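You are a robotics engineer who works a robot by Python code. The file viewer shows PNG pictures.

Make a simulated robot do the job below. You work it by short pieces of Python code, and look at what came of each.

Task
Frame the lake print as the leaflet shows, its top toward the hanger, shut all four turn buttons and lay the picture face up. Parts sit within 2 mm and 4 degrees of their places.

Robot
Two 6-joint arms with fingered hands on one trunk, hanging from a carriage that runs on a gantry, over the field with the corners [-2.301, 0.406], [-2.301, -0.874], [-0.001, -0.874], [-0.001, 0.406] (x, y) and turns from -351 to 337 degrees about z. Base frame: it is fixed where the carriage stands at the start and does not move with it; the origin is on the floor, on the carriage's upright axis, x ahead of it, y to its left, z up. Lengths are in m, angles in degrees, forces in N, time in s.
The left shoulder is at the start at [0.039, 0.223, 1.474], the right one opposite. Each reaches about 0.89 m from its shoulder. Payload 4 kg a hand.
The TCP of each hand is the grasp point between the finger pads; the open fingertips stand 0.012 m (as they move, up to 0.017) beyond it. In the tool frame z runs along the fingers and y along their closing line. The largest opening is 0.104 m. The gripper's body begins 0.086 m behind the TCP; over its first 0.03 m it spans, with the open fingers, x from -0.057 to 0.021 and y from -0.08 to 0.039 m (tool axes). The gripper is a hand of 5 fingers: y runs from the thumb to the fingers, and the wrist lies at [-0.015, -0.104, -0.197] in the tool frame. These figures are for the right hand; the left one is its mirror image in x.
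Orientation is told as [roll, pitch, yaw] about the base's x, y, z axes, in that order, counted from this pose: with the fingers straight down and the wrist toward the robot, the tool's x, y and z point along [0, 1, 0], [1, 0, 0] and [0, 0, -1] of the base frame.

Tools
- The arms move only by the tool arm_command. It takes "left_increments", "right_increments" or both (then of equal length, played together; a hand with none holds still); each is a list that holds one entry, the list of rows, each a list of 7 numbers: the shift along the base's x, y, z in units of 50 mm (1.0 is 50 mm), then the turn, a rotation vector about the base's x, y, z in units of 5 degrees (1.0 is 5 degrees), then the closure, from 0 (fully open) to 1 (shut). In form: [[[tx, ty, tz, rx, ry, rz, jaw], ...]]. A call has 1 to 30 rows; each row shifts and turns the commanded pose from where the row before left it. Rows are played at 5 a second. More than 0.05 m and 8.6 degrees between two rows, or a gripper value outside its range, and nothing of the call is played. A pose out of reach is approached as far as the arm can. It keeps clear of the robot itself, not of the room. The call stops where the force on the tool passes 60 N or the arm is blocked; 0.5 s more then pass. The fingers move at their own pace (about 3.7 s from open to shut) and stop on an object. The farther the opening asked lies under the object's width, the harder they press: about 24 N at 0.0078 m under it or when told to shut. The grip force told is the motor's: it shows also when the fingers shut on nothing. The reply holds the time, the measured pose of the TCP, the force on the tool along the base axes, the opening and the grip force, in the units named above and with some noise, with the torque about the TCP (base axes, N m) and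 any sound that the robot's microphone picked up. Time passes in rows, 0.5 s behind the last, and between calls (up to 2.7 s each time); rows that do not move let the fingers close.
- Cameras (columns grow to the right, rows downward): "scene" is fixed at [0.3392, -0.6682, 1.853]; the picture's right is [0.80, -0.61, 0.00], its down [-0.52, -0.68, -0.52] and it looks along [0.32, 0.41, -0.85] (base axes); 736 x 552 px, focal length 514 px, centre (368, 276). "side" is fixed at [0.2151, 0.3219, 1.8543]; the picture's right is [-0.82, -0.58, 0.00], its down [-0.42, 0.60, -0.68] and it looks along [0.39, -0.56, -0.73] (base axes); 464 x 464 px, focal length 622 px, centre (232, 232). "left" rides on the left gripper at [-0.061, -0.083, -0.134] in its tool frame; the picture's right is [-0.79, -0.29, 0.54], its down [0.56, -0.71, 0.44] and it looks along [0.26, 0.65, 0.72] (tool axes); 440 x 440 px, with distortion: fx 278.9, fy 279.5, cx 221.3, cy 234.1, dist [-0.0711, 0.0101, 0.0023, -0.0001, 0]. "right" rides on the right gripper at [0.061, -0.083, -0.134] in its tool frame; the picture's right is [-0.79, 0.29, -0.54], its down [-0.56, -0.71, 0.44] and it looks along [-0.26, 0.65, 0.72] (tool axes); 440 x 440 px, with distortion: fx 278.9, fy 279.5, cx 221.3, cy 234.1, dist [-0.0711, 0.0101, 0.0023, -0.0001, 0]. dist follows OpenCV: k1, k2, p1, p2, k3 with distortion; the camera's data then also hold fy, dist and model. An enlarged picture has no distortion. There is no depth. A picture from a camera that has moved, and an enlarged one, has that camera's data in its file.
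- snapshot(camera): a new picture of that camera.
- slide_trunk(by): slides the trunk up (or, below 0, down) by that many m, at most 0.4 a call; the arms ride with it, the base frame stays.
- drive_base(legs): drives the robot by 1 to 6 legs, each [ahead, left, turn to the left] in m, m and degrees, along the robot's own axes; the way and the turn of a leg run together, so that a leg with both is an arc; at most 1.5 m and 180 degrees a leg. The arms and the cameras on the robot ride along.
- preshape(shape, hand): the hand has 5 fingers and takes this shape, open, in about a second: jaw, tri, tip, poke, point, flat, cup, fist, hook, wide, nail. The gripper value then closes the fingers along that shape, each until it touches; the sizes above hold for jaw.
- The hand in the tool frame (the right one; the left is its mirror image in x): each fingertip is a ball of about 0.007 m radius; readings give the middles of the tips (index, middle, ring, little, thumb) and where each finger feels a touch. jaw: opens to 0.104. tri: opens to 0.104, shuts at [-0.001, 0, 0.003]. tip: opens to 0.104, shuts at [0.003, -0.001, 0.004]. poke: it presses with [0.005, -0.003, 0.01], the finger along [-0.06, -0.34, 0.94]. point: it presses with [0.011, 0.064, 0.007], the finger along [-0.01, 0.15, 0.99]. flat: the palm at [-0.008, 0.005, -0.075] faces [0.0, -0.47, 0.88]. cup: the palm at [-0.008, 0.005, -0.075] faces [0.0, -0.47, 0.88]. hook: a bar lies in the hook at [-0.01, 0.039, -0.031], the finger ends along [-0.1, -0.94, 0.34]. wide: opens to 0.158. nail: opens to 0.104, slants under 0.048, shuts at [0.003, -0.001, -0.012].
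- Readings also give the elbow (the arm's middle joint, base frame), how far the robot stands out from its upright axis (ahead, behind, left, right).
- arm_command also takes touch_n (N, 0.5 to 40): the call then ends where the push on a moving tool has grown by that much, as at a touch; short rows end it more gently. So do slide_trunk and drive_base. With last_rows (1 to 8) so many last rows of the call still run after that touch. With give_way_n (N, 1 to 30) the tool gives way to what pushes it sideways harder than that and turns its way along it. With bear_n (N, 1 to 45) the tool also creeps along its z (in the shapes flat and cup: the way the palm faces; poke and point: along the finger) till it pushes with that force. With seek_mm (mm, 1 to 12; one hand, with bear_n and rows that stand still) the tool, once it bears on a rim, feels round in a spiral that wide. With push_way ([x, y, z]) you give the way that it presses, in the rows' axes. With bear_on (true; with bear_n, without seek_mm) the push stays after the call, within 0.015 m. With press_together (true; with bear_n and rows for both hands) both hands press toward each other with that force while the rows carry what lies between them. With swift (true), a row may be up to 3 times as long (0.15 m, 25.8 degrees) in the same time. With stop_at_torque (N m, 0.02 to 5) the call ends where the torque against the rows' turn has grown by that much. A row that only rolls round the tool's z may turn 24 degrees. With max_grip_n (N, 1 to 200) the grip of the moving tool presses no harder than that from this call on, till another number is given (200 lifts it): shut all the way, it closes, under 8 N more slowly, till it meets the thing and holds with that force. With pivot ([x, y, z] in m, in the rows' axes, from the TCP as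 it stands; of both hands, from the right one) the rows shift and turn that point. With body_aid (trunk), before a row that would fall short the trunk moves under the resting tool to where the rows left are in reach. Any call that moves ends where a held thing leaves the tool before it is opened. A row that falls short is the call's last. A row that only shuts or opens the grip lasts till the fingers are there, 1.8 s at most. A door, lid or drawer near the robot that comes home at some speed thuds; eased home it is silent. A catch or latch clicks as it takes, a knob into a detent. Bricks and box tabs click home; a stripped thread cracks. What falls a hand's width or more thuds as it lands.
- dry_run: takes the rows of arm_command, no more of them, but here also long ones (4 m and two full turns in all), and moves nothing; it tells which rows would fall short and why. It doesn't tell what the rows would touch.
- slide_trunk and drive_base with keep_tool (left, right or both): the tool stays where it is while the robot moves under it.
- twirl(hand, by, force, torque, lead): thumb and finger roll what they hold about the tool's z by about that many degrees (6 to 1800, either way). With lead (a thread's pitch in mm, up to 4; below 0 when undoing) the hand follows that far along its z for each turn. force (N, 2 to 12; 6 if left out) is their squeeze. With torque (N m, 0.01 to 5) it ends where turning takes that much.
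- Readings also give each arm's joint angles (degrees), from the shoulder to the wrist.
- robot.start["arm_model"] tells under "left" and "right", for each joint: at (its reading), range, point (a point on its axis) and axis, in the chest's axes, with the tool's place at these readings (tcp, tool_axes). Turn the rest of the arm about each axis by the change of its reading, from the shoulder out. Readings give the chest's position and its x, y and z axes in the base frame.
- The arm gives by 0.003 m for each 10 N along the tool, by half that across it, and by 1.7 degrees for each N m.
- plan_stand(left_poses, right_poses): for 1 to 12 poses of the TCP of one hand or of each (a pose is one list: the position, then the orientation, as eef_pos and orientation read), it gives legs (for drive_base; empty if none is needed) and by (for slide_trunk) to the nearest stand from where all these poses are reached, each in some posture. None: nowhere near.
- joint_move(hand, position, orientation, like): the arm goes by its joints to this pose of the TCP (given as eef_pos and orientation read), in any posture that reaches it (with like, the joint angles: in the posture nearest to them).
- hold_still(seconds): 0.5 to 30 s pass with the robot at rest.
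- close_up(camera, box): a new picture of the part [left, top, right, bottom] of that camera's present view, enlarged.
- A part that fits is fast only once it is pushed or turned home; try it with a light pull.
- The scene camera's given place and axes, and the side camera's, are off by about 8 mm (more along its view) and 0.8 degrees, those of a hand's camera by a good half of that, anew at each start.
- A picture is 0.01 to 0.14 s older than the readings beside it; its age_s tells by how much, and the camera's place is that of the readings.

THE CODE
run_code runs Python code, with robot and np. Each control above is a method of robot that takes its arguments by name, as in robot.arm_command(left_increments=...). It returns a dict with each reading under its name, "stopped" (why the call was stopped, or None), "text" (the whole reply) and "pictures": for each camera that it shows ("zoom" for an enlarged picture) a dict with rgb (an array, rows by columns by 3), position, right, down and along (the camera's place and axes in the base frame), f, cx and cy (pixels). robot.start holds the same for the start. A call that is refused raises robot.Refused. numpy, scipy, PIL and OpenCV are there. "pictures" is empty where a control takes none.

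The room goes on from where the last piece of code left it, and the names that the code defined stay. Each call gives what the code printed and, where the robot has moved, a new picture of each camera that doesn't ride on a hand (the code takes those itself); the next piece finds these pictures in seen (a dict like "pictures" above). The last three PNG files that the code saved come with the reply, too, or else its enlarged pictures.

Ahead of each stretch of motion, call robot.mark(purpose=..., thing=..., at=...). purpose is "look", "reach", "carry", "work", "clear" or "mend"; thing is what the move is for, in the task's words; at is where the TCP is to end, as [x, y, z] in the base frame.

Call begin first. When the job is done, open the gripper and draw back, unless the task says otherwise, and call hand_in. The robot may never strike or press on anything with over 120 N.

Request:
begin()

```text
The code runs in /workdir/runs/start0.
t: 0.0
left_eef_pos: [0.5926, 0.425, 1.0968]
left_orientation: [0.0, -0.1, 0.2]
left_contact_force: [-0.8, -0.6, 0.7]
left_moment: [-0.01, -0.01, 0.01]
left_finger_gap: 0.1039
left_grip_force: 0.0
left_shape: jaw
left_fingertips: [[-0.0113, 0.0578, 0.0024], [0.0103, 0.0594, 0.0033], [0.0308, 0.0593, 0.0001], [0.0553, 0.0546, -0.0185], [0.0, -0.0584, 0.0025]]
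left_joint angles: [23.7, 24.1, 0.0, 89.3, 24.1, -76.0, -0.2]
left_elbow: [0.1954, 0.3628, 1.201]
right_eef_pos: [0.4236, -0.4507, 1.097]
right_orientation: [-0.1, 0.0, 0.1]
right_contact_force: [-0.3, 0.9, 0.2]
right_moment: [0.02, 0.02, 0.01]
right_finger_gap: 0.104
right_grip_force: 0.1
right_shape: jaw
right_fingertips: [[0.0109, 0.0583, 0.0032], [-0.0106, 0.0591, 0.0044], [-0.0304, 0.0578, -0.0003], [-0.0546, 0.0552, -0.0181], [-0.0006, -0.0587, 0.0011]]
right_joint angles: [-25.7, 68.4, 0.0, 121.1, 35.3, -47.6, 40.5]
right_elbow: [0.0126, -0.5427, 1.3479]
trunk travel left (down, up): [-0.647, 0.153]
robot x, y, heading: [-0.0035, -0.0028, -0.0]
stands out: [0.669, 0.094, 0.487, 0.621]
chest position: [-0.0006, 0.0006, 1.4744]
chest axes: [[1.0, 0.0, 0.0], [0.0, 1.0, 0.0], [0.0, 0.0, 1.0]]
at 0 s; pictures: scene, side
```

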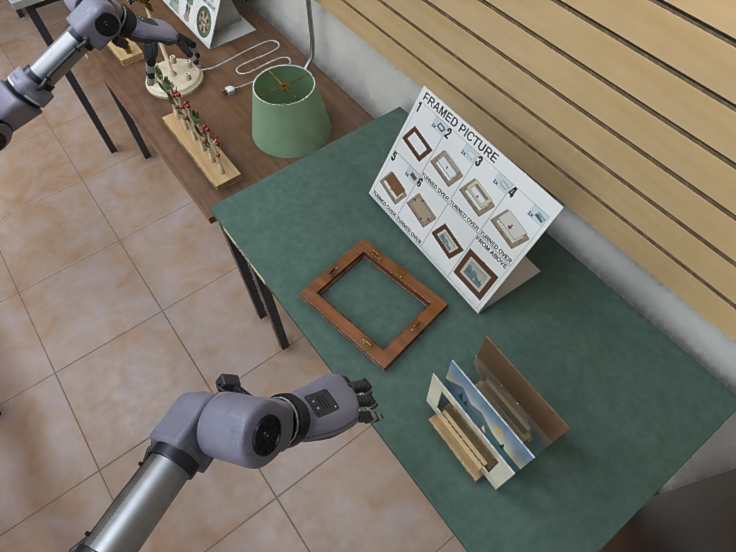

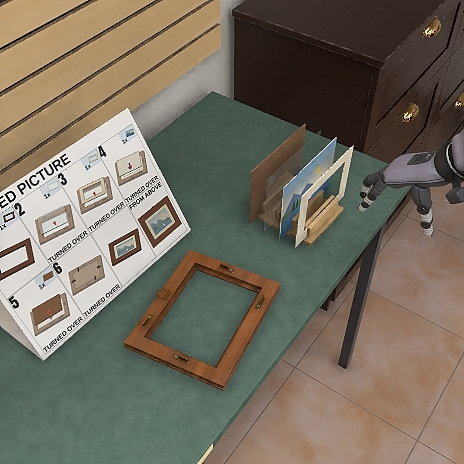

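```python
from PIL import Image
import os
def save(p,name,scale=1):
    im=Image.fromarray(np.asarray(p['rgb']).astype('uint8'))
    if scale!=1: im=im.resize((int(im.width*scale),int(im.height*scale)),Image.LANCZOS)
    im.save(name)
Z={}
def cu(cam,box,name):
    r=robot.close_up(camera=cam,box=box)
    p=r['pictures']['zoom']; Z[name]=p; save(p,name+'.png')
    print(name,p['rgb'].shape,{k:v for k,v in p.items() if k!='rgb'})
    return p
cu('scene',[360,80,570,320],'leaf1')
cu('side',[0,100,200,370],'leaf2')
cu('scene',[290,225,460,380],'frame1')
print(robot.start.keys())
print(robot.start['arm_model'])
```

```text
leaf1 (552, 736, 3) {'position': array([ 0.3392, -0.6682,  1.853 ]), 'right': array([ 0.7961, -0.6052,  0.    ]), 'down': array([-0.5167, -0.6797, -0.5206]), 'along': array([ 0.315 ,  0.4144, -0.8538]), 'f': 1183.4, 'cx': 144.9, 'cy': 450.8, 'age_s': 0.042}
leaf2 (464, 464, 3) {'position': array([0.2151, 0.3219, 1.8543]), 'right': array([-0.8156, -0.5785,  0.    ]), 'down': array([-0.4231,  0.5965, -0.682 ]), 'along': array([ 0.3946, -0.5563, -0.7313]), 'f': 1068.1, 'cx': 398.7, 'cy': 226.8, 'age_s': 0.022}
frame1 (552, 736, 3) {'position': array([ 0.3392, -0.6682,  1.853 ]), 'right': array([ 0.7961, -0.6052,  0.    ]), 'down': array([-0.5167, -0.6797, -0.5206]), 'along': array([ 0.315 ,  0.4144, -0.8538]), 'f': 1832.4, 'cx': 343.1, 'cy': 181.6, 'age_s': 0.042}
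dict_keys(['stopped', 'text', 't', 'left_eef_pos', 'left_orientation', 'left_contact_force', 'left_moment', 'left_finger_gap', 'left_grip_force', 'left_shape', 'left_fingertips', 'left_joint angles', 'left_elbow', 'right_eef_pos', 'right_orientation', 'right_contact_force', 'right_moment', 'right_finger_gap', 'right_grip_force', 'right_shape', 'right_fingertips', 'right_joint angles', 'right_elbow', 'trunk travel left (down, up)', 'robot x, y, heading', 'stands out', 'chest position', 'chest axes', 'pictures', 'arm_model'])
{'left': {'at': [23.73, 24.06, 0.0, 89.25, 24.12, -75.99, -0.24], 'range': [[-66.0, 170.0], [-23.0, 147.0], [0.0, 0.0], [2.0, 144.0], [-164.0, 164.0], [-115.0, 115.0], [-172.0, 172.0]], 'point': [[0.04, 0.1524, 0.0], [0.04, 0.223, 0.0], [0.0779, 0.2651, -0.0863], [0.1942, 0.3633, -0.2755], [0.2959, 0.3761, -0.2622], [0.4889, 0.4398, -0.1802], [0.522, 0.4398, -0.2241]], 'axis': [[0.0, -1.0, 0.0], [0.9154, 0.0, 0.4025], [0.0, 0.0, 0.0], [0.1641, -0.9131, -0.3732], [-0.9202, -0.0053, -0.3915], [0.0045, -1.0, 0.003], [-0.6026, -0.0003, 0.7981]], 'slides': [False, False, False, False, False, False, False], 'tcp': [0.5935, 0.4249, -0.3773], 'tool_axes': [[-0.0011, 1.0, -0.0005], [1.0, 0.0011, 0.001], [0.001, -0.0005, -1.0]]}, 'right': {'at': [-25.73, 68.4, 0.0, 121.07, 35.3, -47.58, 40.46], 'range': [[-66.0, 170.0], [-23.0, 147.0], [0.0, 0.0], [2.0, 144.0], [-164.0, 164.0], [-115.0, 115.0], [-172.0, 172.0]], 'point': [[0.04, -0.1523, 0.0], [0.04, -0.223, 0.0], [0.0235, -0.319, -0.0342], [0.0123, -0.5429, -0.1273], [0.1066, -0.5196, -0.1625], [0.3185, -0.4664, -0.1803], [0.3515, -0.4664, -0.2242]], 'axis': [[0.0, -1.0, 0.0], [-0.9008, 0.0, 0.4342], [0.0, 0.0, 0.0], [0.4037, -0.3682, 0.8375], [0.8541, 0.4798, -0.2008], [0.519, -0.7607, 0.3899], [0.6015, 0.0009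, -0.7989]], 'slides': [False, False, False, False, False, False, False], 'tcp': [0.4228, -0.4512, -0.3775], 'tool_axes': [[-0.0008, 1.0, 0.0006], [1.0, 0.0008, -0.0004], [-0.0004, 0.0006, -1.0]]}}
at 0 s; pictures: leaf1.png, leaf2.png, frame1.png
```

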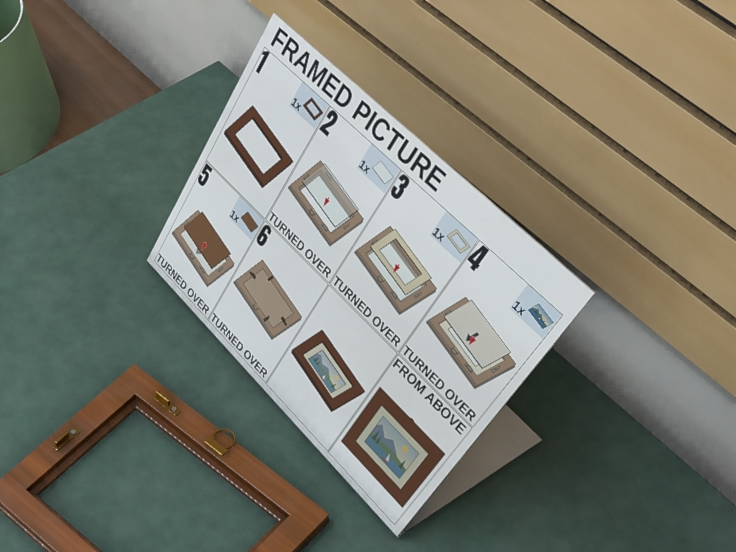

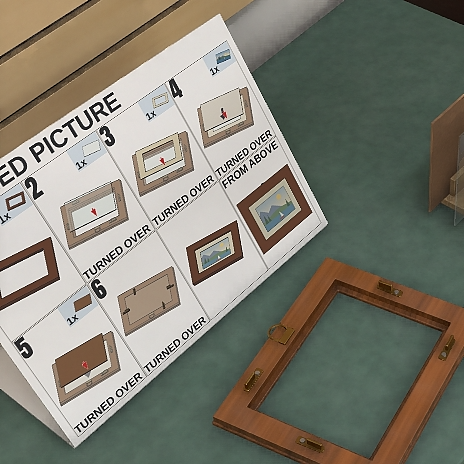

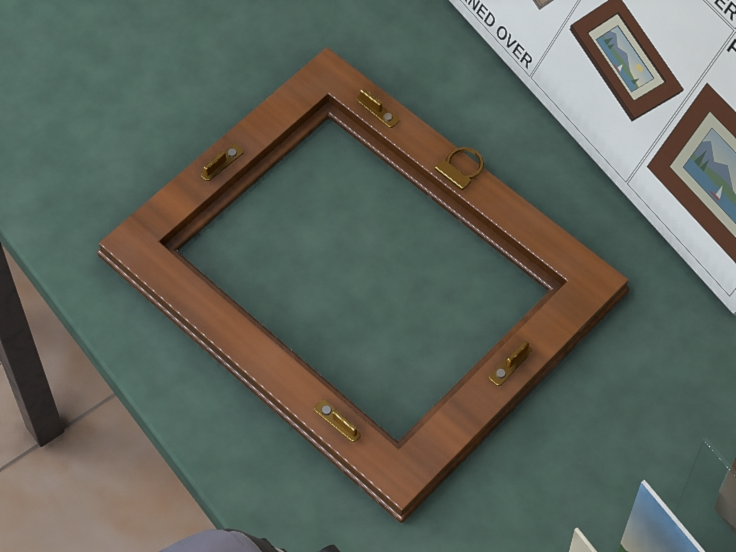

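```python
cu('scene',[415,330,585,500],'rack1')
cu('side',[240,115,370,255],'rack2')
cu('side',[115,240,290,400],'frame2')
```

```text
rack1 (552, 736, 3) {'position': array([ 0.3392, -0.6682,  1.853 ]), 'right': array([ 0.7961, -0.6052,  0.    ]), 'down': array([-0.5167, -0.6797, -0.5206]), 'along': array([ 0.315 ,  0.4144, -0.8538]), 'f': 1670.7, 'cx': -60.6, 'cy': -175.3, 'age_s': 0.042}
rack2 (464, 464, 3) {'position': array([0.2151, 0.3219, 1.8543]), 'right': array([-0.8156, -0.5785,  0.    ]), 'down': array([-0.4231,  0.5965, -0.682 ]), 'along': array([ 0.3946, -0.5563, -0.7313]), 'f': 2060.0, 'cx': -9.9, 'cy': 387.8, 'age_s': 0.022}
frame2 (464, 464, 3) {'position': array([0.2151, 0.3219, 1.8543]), 'right': array([-0.8156, -0.5785,  0.    ]), 'down': array([-0.4231,  0.5965, -0.682 ]), 'along': array([ 0.3946, -0.5563, -0.7313]), 'f': 1648.0, 'cx': 310.2, 'cy': -1.3, 'age_s': 0.022}
at 0 s; pictures: rack1.png, rack2.png, frame2.png
```

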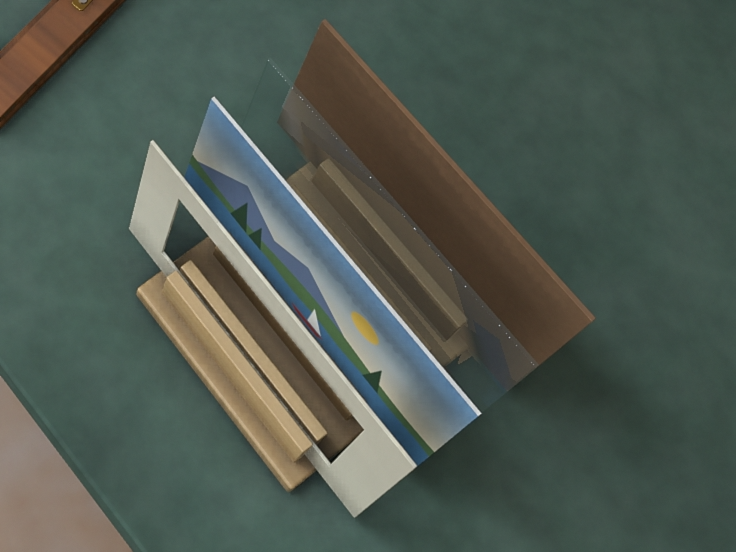

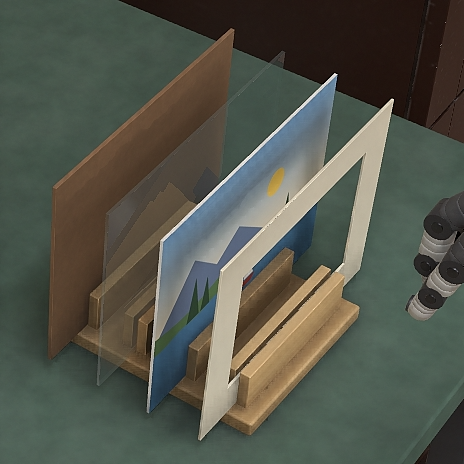

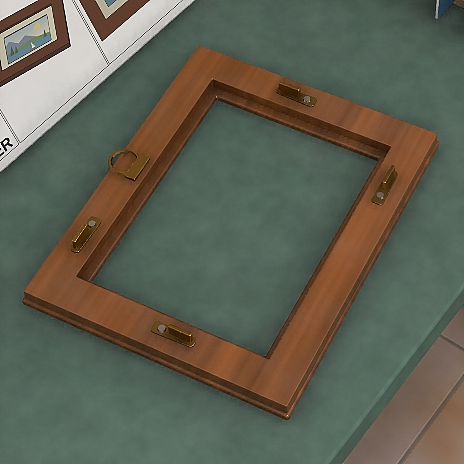

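```python
cu('side',[20,170,120,260],'l3')
cu('side',[20,245,120,345],'l4')
cu('side',[100,140,195,280],'l5')
```

```text
l3 (464, 464, 3) {'position': array([0.2151, 0.3219, 1.8543]), 'right': array([-0.8156, -0.5785,  0.    ]), 'down': array([-0.4231,  0.5965, -0.682 ]), 'along': array([ 0.3946, -0.5563, -0.7313]), 'f': 2883.9, 'cx': 983.7, 'cy': 310.9, 'age_s': 0.022}
l4 (464, 464, 3) {'position': array([0.2151, 0.3219, 1.8543]), 'right': array([-0.8156, -0.5785,  0.    ]), 'down': array([-0.4231,  0.5965, -0.682 ]), 'along': array([ 0.3946, -0.5563, -0.7313]), 'f': 2883.9, 'cx': 983.7, 'cy': -60.3, 'age_s': 0.022}
l5 (464, 464, 3) {'position': array([0.2151, 0.3219, 1.8543]), 'right': array([-0.8156, -0.5785,  0.    ]), 'down': array([-0.4231,  0.5965, -0.682 ]), 'along': array([ 0.3946, -0.5563, -0.7313]), 'f': 2060.0, 'cx': 512.1, 'cy': 304.9, 'age_s': 0.022}
at 0 s; pictures: l3.png, l4.png, l5.png
```

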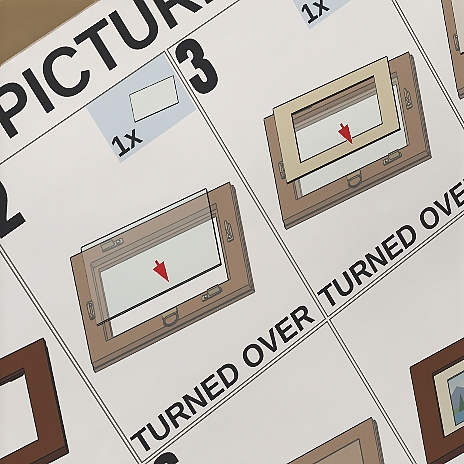

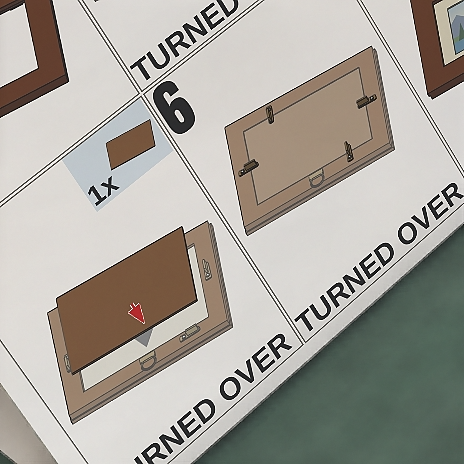

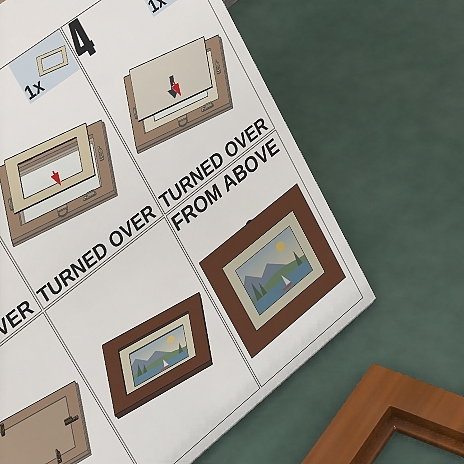

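```python
np.set_printoptions(precision=4,suppress=True,linewidth=160)
import cv2
def ray(p,uv):
    u,v=uv
    if 'dist' in p and p.get('dist') is not None:
        K=np.array([[p['f'],0,p['cx']],[0,p.get('fy',p['f']),p['cy']],[0,0,1.]])
        x,y=cv2.undistortPoints(np.array([[[u,v]]],float),K,np.array(p['dist'],float))[0,0]
    else:
        x=(u-p['cx'])/p['f']; y=(v-p['cy'])/p['f']
    d=np.array(p['along'])+x*np.array(p['right'])+y*np.array(p['down'])
    return np.array(p['position'],float),d/np.linalg.norm(d)
def tri(*obs):
    A=np.zeros((3,3));b=np.zeros(3);R=[ray(p,uv) for p,uv in obs]
    for o,d in R:
        M=np.eye(3)-np.outer(d,d);A+=M;b+=M@o
    X=np.linalg.solve(A,b)
    return X,[round(float(np.linalg.norm(np.cross(X-o,d))),4) for o,d in R]
def onz(p,uv,z):
    o,d=ray(p,uv); return o+d*(z-o[2])/d[2]
def proj(p,X):
    X=np.atleast_2d(X)-np.array(p['position'])
    c=np.stack([X@np.array(p['right']),X@np.array(p['down']),X@np.array(p['along'])],1)
    x=c[:,0]/c[:,2];y=c[:,1]/c[:,2]
    if 'dist' in p and p.get('dist') is not None:
        k1,k2,p1,p2,k3=p['dist'];r2=x*x+y*y;g=1+k1*r2+k2*r2**2+k3*r2**3
        x,y=x*g+2*p1*x*y+p2*(r2+2*x*x),y*g+p1*(r2+2*y*y)+2*p2*x*y
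    return np.stack([p['f']*x+p['cx'],p.get('fy',p['f'])*y+p['cy']],1)
f1,f2,r1,r2=Z['frame1'],Z['frame2'],Z['rack1'],Z['rack2']
pairs={'o_farL':((327,47),(24,292)),'o_farR':((628,282),(199,46)),'o_nearR':((402,511),(437,134)),'o_nearL':((99,243),(288,407)),
'i_farL':((328,93),(76,276)),'i_farR':((568,280),(213,79)),'i_nearR':((399,449),(391,147)),'i_nearL':((159,242),(269,359)),
'b_far':((387,116),(92,222)),'b_R':((500,373),(307,99)),'b_near':((326,410),(380,195)),'b_L':((232,153),(162,328))}
for k,(a,b) in pairs.items(): print(k,*tri((f1,a),(f2,b)))
pairs2={'mat_L':((152,141),(222,267)),'mat_R':((415,466),(393,99)),'pr_L':((213,97),(162,240)),'pr_R':((480,413),(336,74)),
'gl_L':((268,59),(107,212)),'gl_R':((537,366),(284,51)),'bk_L':((324,20),(54,187)),'bk_R':((593,319),(233,29)),'mat_BL':((129,229),(200,440)),'mat_BR':((355,517),(359,270))}
for k,(a,b) in pairs2.items(): print(k,*tri((r1,a),(r2,b)))
S=robot.start['pictures']
print('leaf',tri((S['scene'],(478,313)),(S['side'],(191,231))),tri((S['scene'],(564,207)),(S['side'],(128,108))))
print('table',tri((S['scene'],(736,404)),(S['side'],(212,92))))
```

```text
o_farL [ 0.7621 -0.0908  0.8485] [0.0029, 0.0029]
o_farR [ 0.8028 -0.3472  0.8505] [0.0025, 0.0025]
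o_nearR [ 0.5971 -0.3808  0.8523] [0.0036, 0.0036]
o_nearL [ 0.5554 -0.1254  0.8495] [0.0044, 0.0044]
i_farL [ 0.7397 -0.1219  0.8502] [0.0028, 0.0028]
i_farR [ 0.772  -0.3247  0.8528] [0.0035, 0.0035]
i_nearR [ 0.6193 -0.3496  0.8524] [0.0038, 0.0038]
i_nearL [ 0.5867 -0.1476  0.8498] [0.0035, 0.0035]
b_far [ 0.7578 -0.1621  0.8552] [0.0024, 0.0024]
b_R [ 0.6972 -0.3488  0.856 ] [0.0032, 0.0032]
b_near [ 0.5995 -0.3049  0.8556] [0.0036, 0.0036]
b_L [ 0.6611 -0.1229  0.8525] [0.003, 0.003]
mat_L [ 0.6195 -0.4833  1.0069] [0.0026, 0.0026]
mat_R [ 0.6116 -0.6837  1.0062] [0.0034, 0.0034]
pr_L [ 0.6622 -0.4841  1.0055] [0.0029, 0.0029]
pr_R [ 0.6545 -0.6855  1.006 ] [0.0035, 0.0035]
gl_L [ 0.702  -0.4857  1.0056] [0.0019, 0.0019]
gl_R [ 0.694 -0.687  1.006] [0.0031, 0.0031]
bk_L [ 0.7427 -0.4872  1.0045] [0.0024, 0.0024]
bk_R [ 0.734  -0.6882  1.0059] [0.003, 0.003]
mat_BL [ 0.6223 -0.4833  0.8504] [0.0036, 0.0036]
mat_BR [ 0.6151 -0.6853  0.8502] [0.0042, 0.0042]
leaf (array([ 0.8442, -0.4006,  0.8394]), [0.0042, 0.0042]) (array([ 0.9919, -0.4067,  1.1058]), [0.002, 0.002])
table (array([ 1.1232, -0.8623,  0.8356]), [0.0016, 0.0016])
at 0 s; pictures: none, as the robot has not moved
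```

```python
for uv in [(213,207),(300,326),(465,552)]: print('edge scene',onz(S['scene'],uv,0.835))
for uv in [(213,443),(330,293),(388,165)]: print('edge side',onz(S['side'],uv,0.835))
print('leaf L',onz(S['scene'],(369,193),0.837),onz(S['side'],(43,360),0.837))
a=robot.snapshot(camera='right')['pictures']['right']; b=robot.snapshot(camera='left')['pictures']['left']
Z['r0']=a;Z['l0']=b
print({k:v for k,v in a.items() if k!='rgb'})
p1=cu('side',[345,125,464,245],'hand1')
p2=cu('scene',[110,0,230,100],'hand2')
Image.fromarray(np.hstack([b['rgb'],a['rgb']])).resize((1760,880),Image.LANCZOS).save('hc.png')
```

```text
edge scene [0.5268 0.225  0.835 ]
edge scene [ 0.5188 -0.1861  0.835 ]
edge scene [ 0.508 -0.726  0.835]
edge side [ 0.5072 -0.0339  0.835 ]
edge side [ 0.5017 -0.4302  0.835 ]
edge side [ 0.58   -0.8648  0.835 ]
leaf L [0.867  0.0219 0.837 ] [0.8633 0.0214 0.837 ]
{'position': array([ 0.3382, -0.39  ,  1.2309]), 'right': array([ 0.2893, -0.7886,  0.5427]), 'down': array([-0.7062, -0.5585, -0.4351]), 'along': array([ 0.6463, -0.2573, -0.7184]), 'f': 278.9, 'cx': 221.3, 'cy': 234.1, 'fy': 279.5, 'dist': array([-0.0711,  0.0101,  0.0023, -0.0001,  0.    ]), 'model': 'radial', 'age_s': 0.038}
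hand1 (464, 464, 3) {'position': array([0.2151, 0.3219, 1.8543]), 'right': array([-0.8156, -0.5785,  0.    ]), 'down': array([-0.4231,  0.5965, -0.682 ]), 'along': array([ 0.3946, -0.5563, -0.7313]), 'f': 2403.3, 'cx': -433.1, 'cy': 413.7, 'age_s': 0.022}
hand2 (552, 736, 3) {'position': array([ 0.3392, -0.6682,  1.853 ]), 'right': array([ 0.7961, -0.6052,  0.    ]), 'down': array([-0.5167, -0.6797, -0.5206]), 'along': array([ 0.315 ,  0.4144, -0.8538]), 'f': 2840.2, 'cx': 1461.0, 'cy': 1523.5, 'age_s': 0.042}
at 0 s; pictures: hand1.png, hand2.png, hc.png
```

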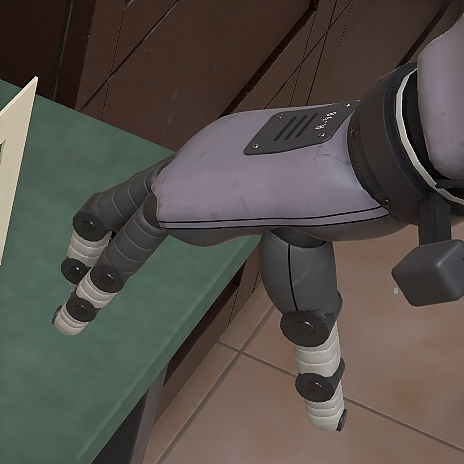

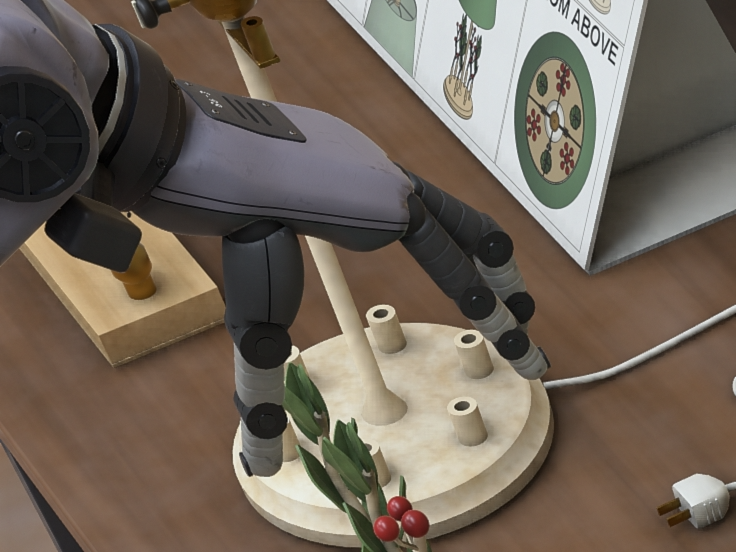

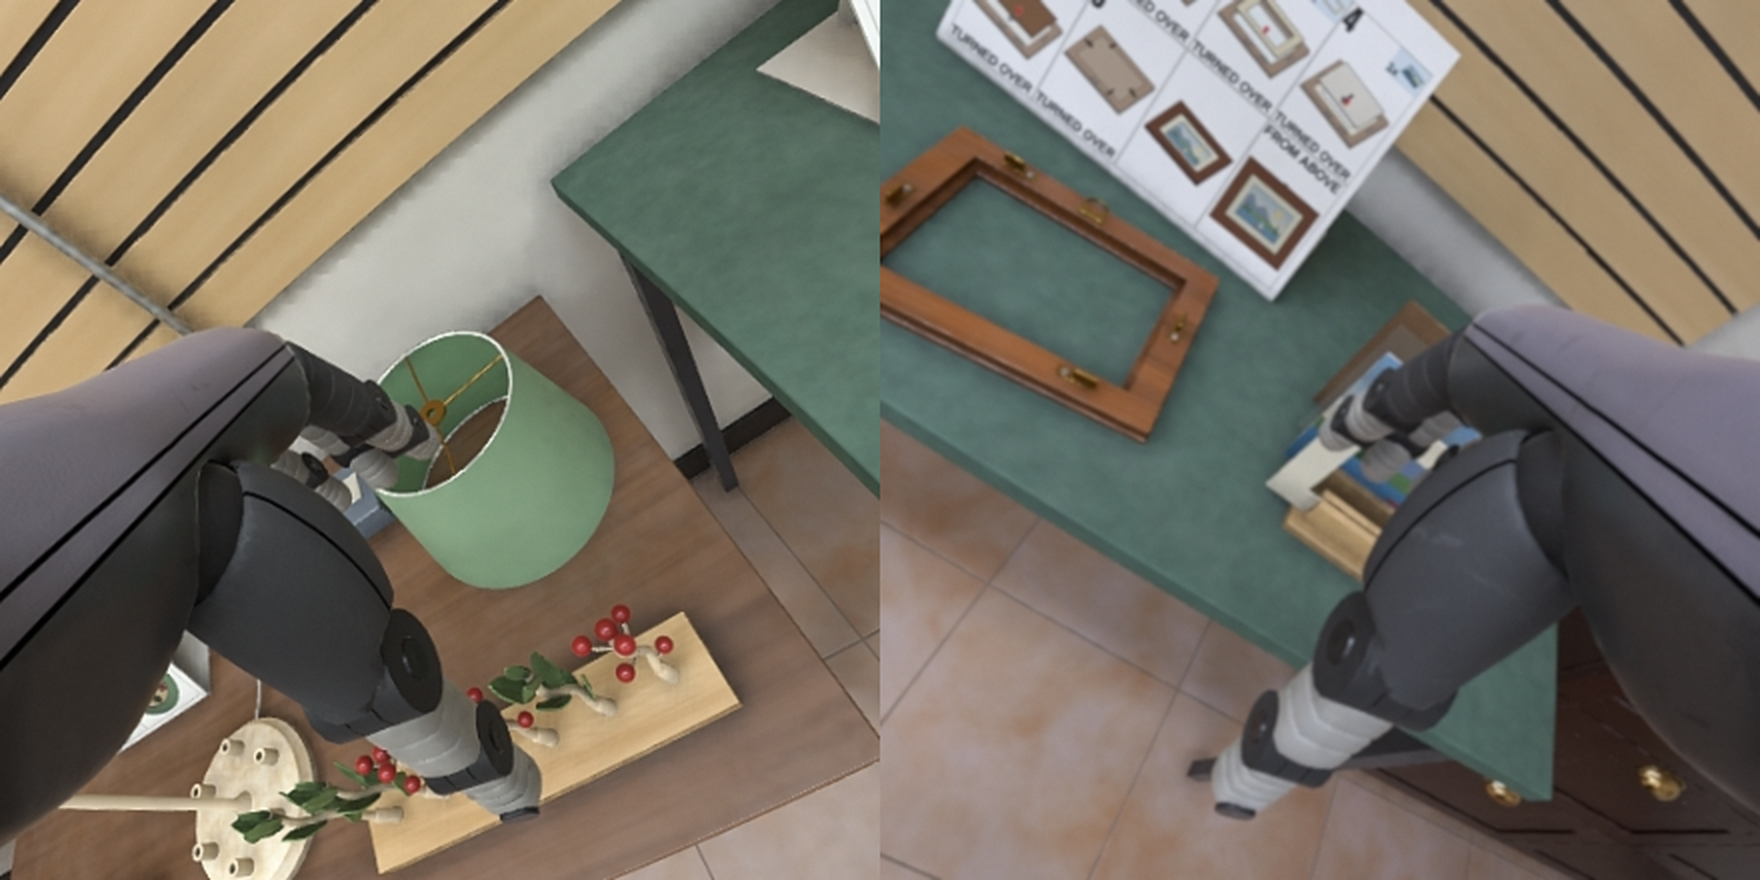

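```python
def cuq(cam,box,name):
    r=robot.close_up(camera=cam,box=[int(round(b)) for b in box])
    p=r['pictures']['zoom']; p['cam']=cam; Z[name]=p
    return p
from PIL import ImageDraw
def grid(p,name,box=None,scale=2,step=20,pts=None,lines=None):
    im=Image.fromarray(np.asarray(p['rgb']).astype('uint8'))
    if box is None: box=(0,0,im.width,im.height)
    box=[int(b) for b in box]
    im=im.crop(box).resize((int((box[2]-box[0])*scale),int((box[3]-box[1])*scale)),Image.BICUBIC)
    d=ImageDraw.Draw(im)
    T=lambda u,v:((u+0.5-box[0])*scale,(v+0.5-box[1])*scale)
    if step:
        for u in range((box[0]//step+1)*step,box[2],step):
            x=T(u,0)[0]; d.line([(x,0),(x,6)],fill=(255,255,0)); d.text((x+2,6),str(u),fill=(255,255,0))
        for v in range((box[1]//step+1)*step,box[3],step):
            y=T(0,v)[1]; d.line([(0,y),(6,y)],fill=(255,255,0)); d.text((8,y-5),str(v),fill=(255,255,0))
        for u in range((box[0]//step+1)*step,box[2],step):
            for v in range((box[1]//step+1)*step,box[3],step):
                x,y=T(u,v); d.point((x,y),fill=(255,255,0))
    if pts is not None:
        for u,v in pts:
            x,y=T(u,v); d.ellipse([x-2,y-2,x+2,y+2],outline=(255,0,0))
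    if lines is not None:
        for L in lines: d.line([T(u,v) for u,v in L],fill=(0,255,255))
    if name: im.save(name)
    return im
p=cuq('scene',[325,232,448,324],'fA'); grid(p,'a.png',scale=2,step=40)
p=cuq('side',[118,280,196,358],'fB'); grid(p,'b.png',scale=2.5,step=40)
p=cuq('side',[170,318,248,396],'fC'); grid(p,'c.png',scale=2.5,step=40)
```

```text
at 0 s; pictures: a.png, b.png, c.png
```

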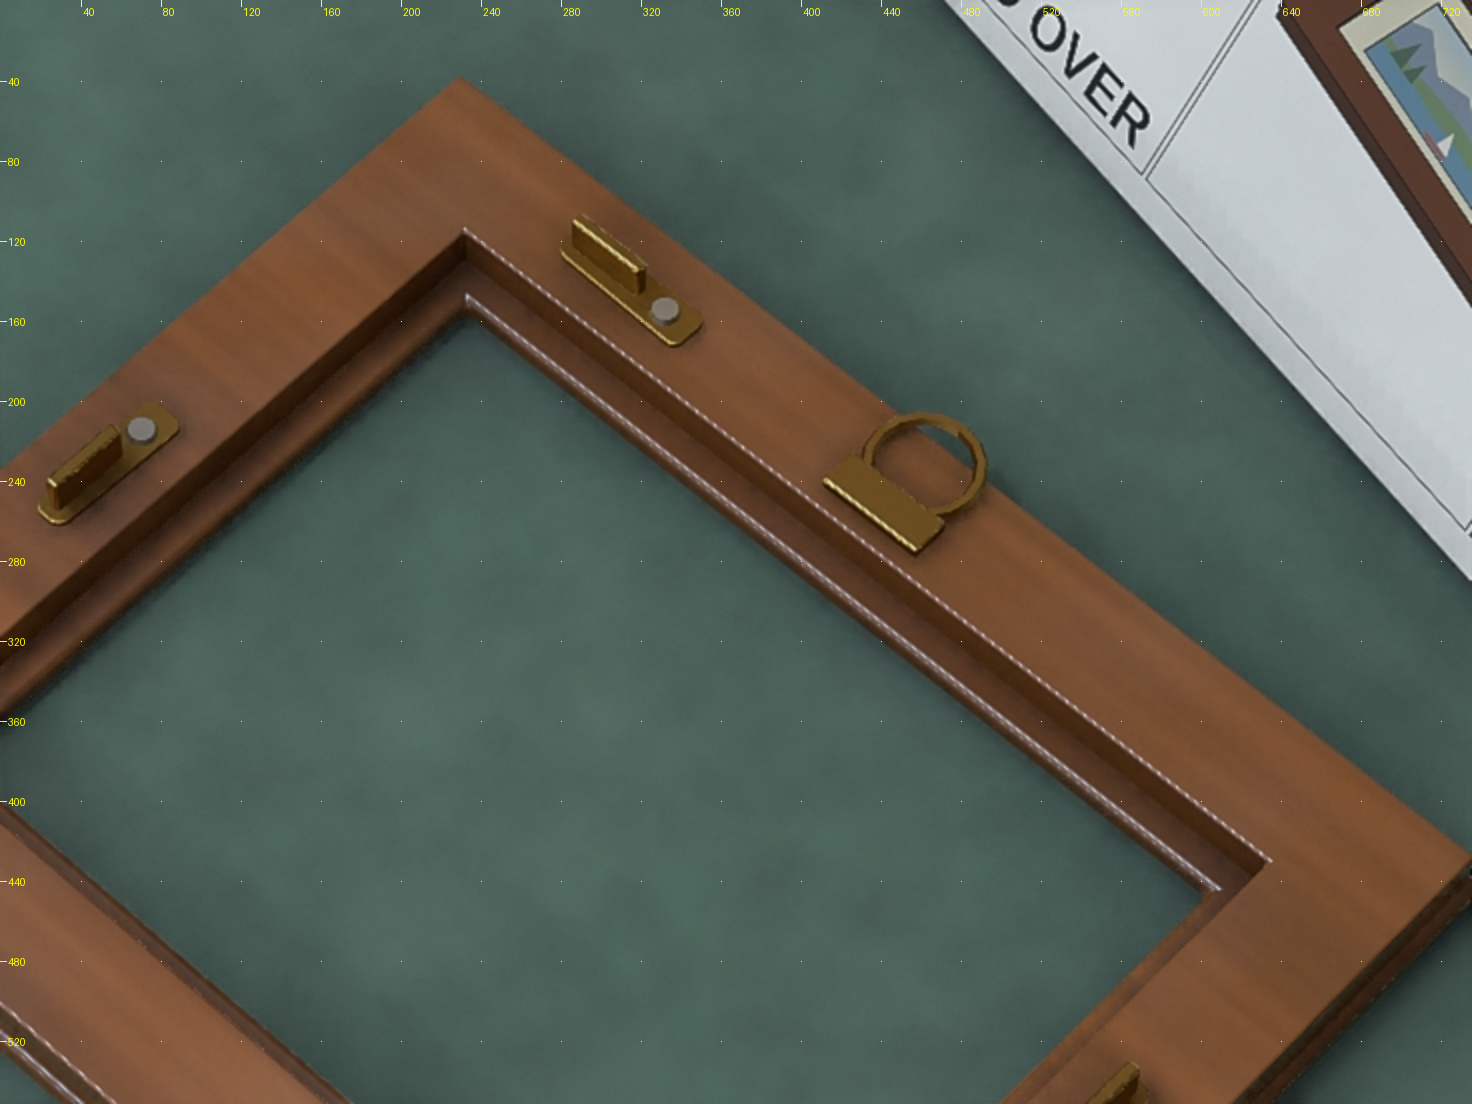

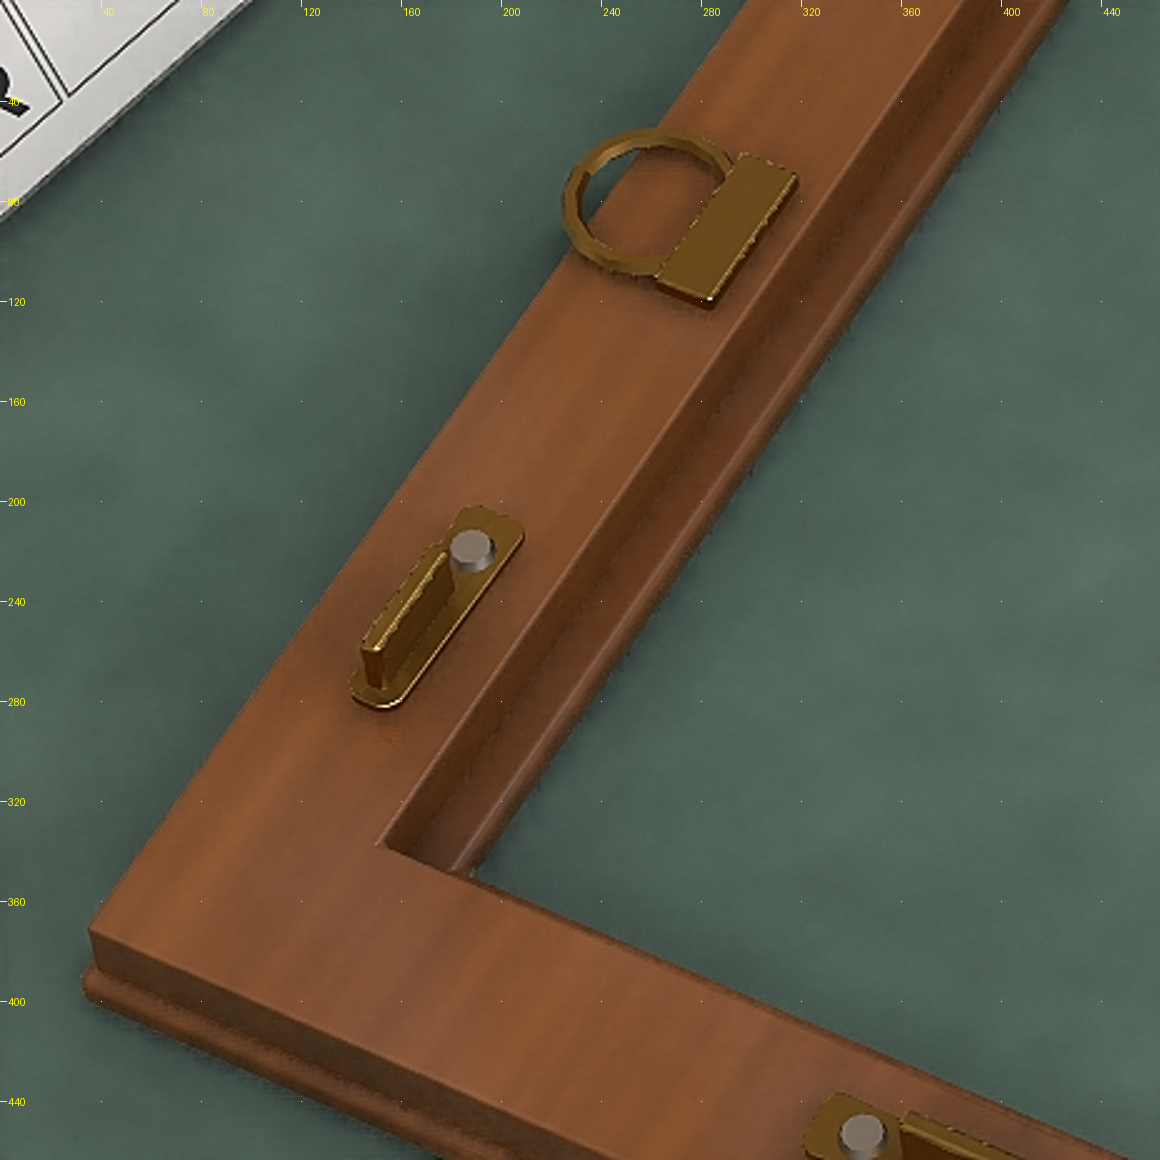

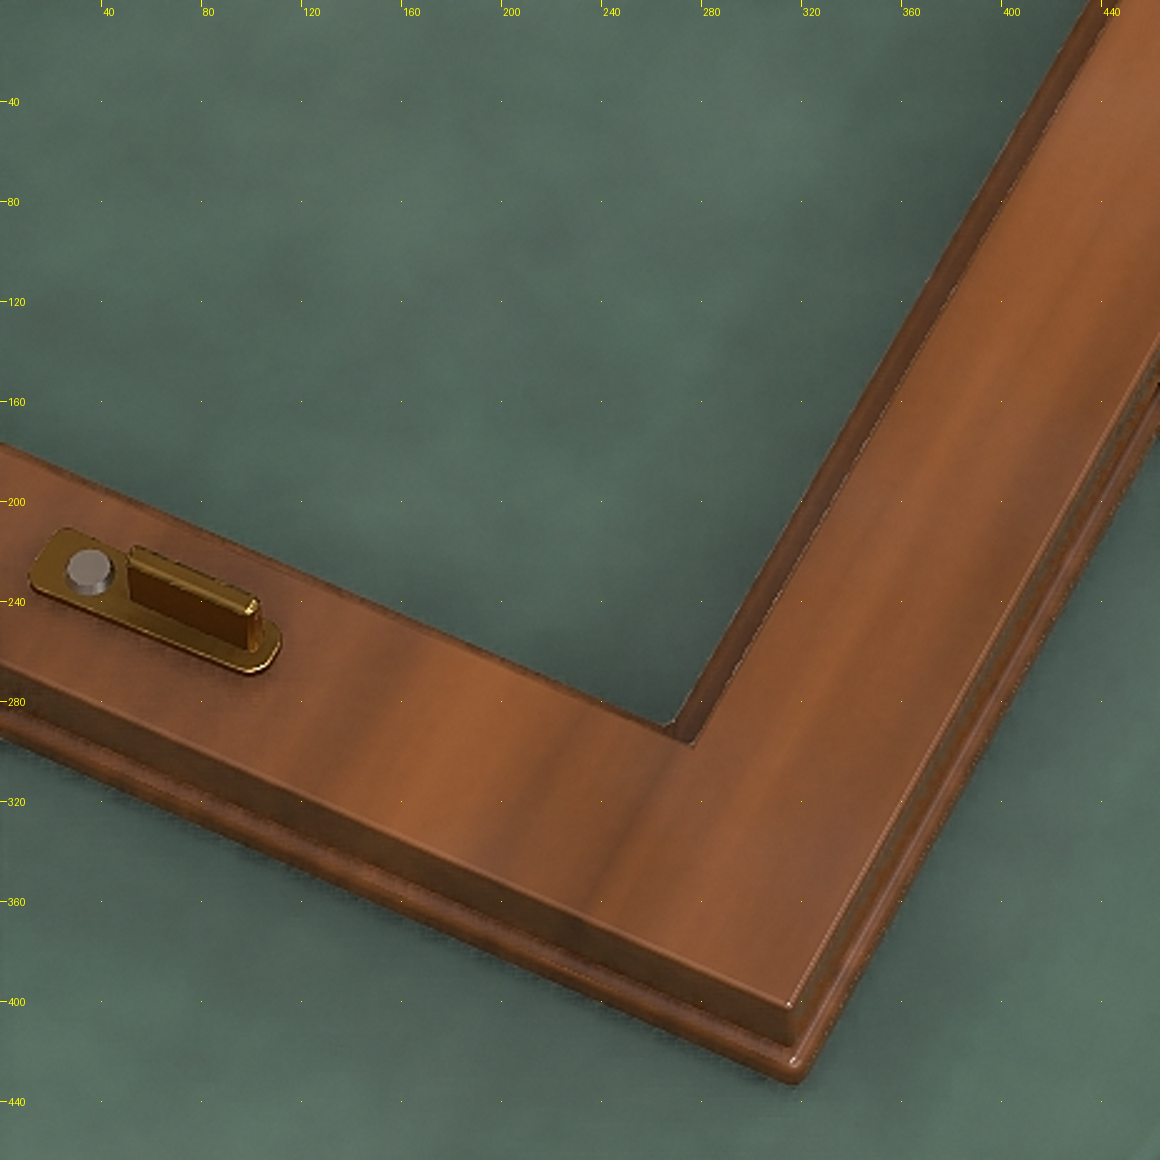

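```python
from scipy.spatial.transform import Rotation as Rot
from scipy.optimize import least_squares
CORR={c:np.zeros(6) for c in ['scene','side','right','left']}   # in camera axes: shift, rotvec
def orth(p):
    M=np.stack([p['right'],p['down'],p['along']],1).astype(float)
    u,s,vt=np.linalg.svd(M); return u@vt
def cor(p,c=None):
    c=CORR[p['cam']] if c is None else c
    M=orth(p); q=dict(p); q['position']=np.array(p['position'])+M@c[:3]
    M2=M@Rot.from_rotvec(c[3:]).as_matrix(); q['right'],q['down'],q['along']=M2.T
    return q
for c in ['scene','side']: S[c]['cam']=c
Z['r0']['cam']='right';Z['l0']['cam']='left'
for k in ['leaf1','frame1','rack1','hand2']: Z[k]['cam']='scene'
for k in ['leaf2','frame2','rack2','hand1']: Z[k]['cam']='side'
def zoomat(cam,X,k=6):
    W,H=(736,552) if cam=='scene' else (464,464)
    u,v=proj(cor(S[cam]),X)[0]; w,h=round(W/k),round(H/k)
    l=int(np.clip(round(u-w/2),0,W-w)); t=int(np.clip(round(v-h/2),0,H-h))
    return cuq(cam,[l,t,l+w,t+h],'tmp')
def montage(cam,pts,name,half=25,scale=6,cols=4):
    tiles=[];n=len(pts);T=2*half*scale
    im=Image.new('RGB',(cols*T,((n+cols-1)//cols)*T))
    for i,(k,X) in enumerate(pts.items()):
        p=zoomat(cam,X); u,v=proj(cor(p),X)[0]; l,t=int(round(u))-half,int(round(v))-half
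        c=Image.fromarray(p['rgb']).crop((l,t,l+2*half,t+2*half)).resize((T,T),Image.BICUBIC)
        d=ImageDraw.Draw(c); d.text((3,3),k,fill=(255,255,0)); x,y=(u-l)*scale,(v-t)*scale; d.ellipse([x-2,y-2,x+2,y+2],outline=(255,0,0)); d.rectangle([0,0,T-1,T-1],outline=(0,0,0))
        im.paste(c,((i%cols)*T,(i//cols)*T)); tiles.append((k,p,l,t))
    im.save(name)
    def click(x,y):
        i=int(y//T)*cols+int(x//T); k,p,l,t=tiles[i]
        return k,p,(l+(x%T)/scale,t+(y%T)/scale)
    return click
P0={k:tri((f1,a),(f2,b))[0] for k,(a,b) in pairs.items()}
P0.update({k:tri((r1,a),(r2,b))[0] for k,(a,b) in pairs2.items()})
OBS=[(k,f1,a,1.0) for k,(a,b) in pairs.items()]+[(k,f2,b,1.0) for k,(a,b) in pairs.items()]+[(k,r1,a,1.0) for k,(a,b) in pairs2.items()]+[(k,r2,b,1.0) for k,(a,b) in pairs2.items()]
def BA(OBS,P0,levels=(),fixed={},verbose=True):
    keys=sorted(set(o[0] for o in OBS)); cams=list(CORR)
    def un(x): return {c:x[6*i:6*i+6] for i,c in enumerate(cams)},{k:x[24+3*i:27+3*i] for i,k in enumerate(keys)}
    def res(x):
        C,P=un(x); r=[]
        for k,p,uv,s in OBS: r+=list((proj(cor(p,C[p['cam']]),P[k])[0]-np.array(uv))/s)
        for c in cams:
            f=1 if c in('scene','side') else 0.55
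            r+=list(C[c][:3]/(f*np.array([.004,.004,.007])))+list(C[c][3:]/(f*np.radians(0.5)))
        for L in levels:
            z=np.array([P[k][2] for k in L]); r+=list((z-z.mean())/0.0002)
        for k,(X,s) in fixed.items(): r+=list((P[k]-X)/s)
        return np.array(r)
    x0=np.concatenate([CORR[c] for c in cams]+[P0[k] for k in keys])
    sol=least_squares(res,x0,x_scale=0.001,loss='soft_l1'); C,P=un(sol.x)
    if verbose:
        r=sol.fun[:2*len(OBS)].reshape(-1,2); print('rms',np.sqrt((r**2).mean()),'worst',[(OBS[i][0],OBS[i][1]['cam'],r[i].round(1)) for i in np.argsort(-np.abs(r).max(1))[:4]])
        for c in cams: print(c,C[c][:3],np.degrees(C[c][3:]))
    return C,P
LV=[['o_farL','o_farR','o_nearR','o_nearL','i_farL','i_farR','i_nearR','i_nearL'],['b_far','b_R','b_near','b_L'],['mat_L','mat_R','pr_L','pr_R','gl_L','gl_R','bk_L','bk_R']]
C,P=BA(OBS,P0,LV); CORR.update(C)
sel={k:P[k] for k in LV[0]+LV[1]+LV[2]}
ck1=montage('scene',sel,'a.png',half=25,scale=5); ck2=montage('side',sel,'b.png',half=25,scale=5)
p=cuq('right',[0,0,300,300],'rz'); save(p,'c.png',3)
```

```text
rms 0.48270893256970737 worst [('mat_L', 'side', array([0.1, 1.9])), ('b_far', 'side', array([0. , 1.3])), ('gl_L', 'side', array([1. , 1.1])), ('i_farR', 'side', array([-1.1,  0.2]))]
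scene [ 0.     -0.0013 -0.009 ] [ 0.0529 -0.3312  0.1315]
side [0.0001 0.0016 0.0066] [0.3812 0.0287 0.058 ]
right [-0. -0. -0.] [0. 0. 0.]
left [ 0.  0. -0.] [-0.  0.  0.]
at 0 s; pictures: a.png, b.png, c.png
```

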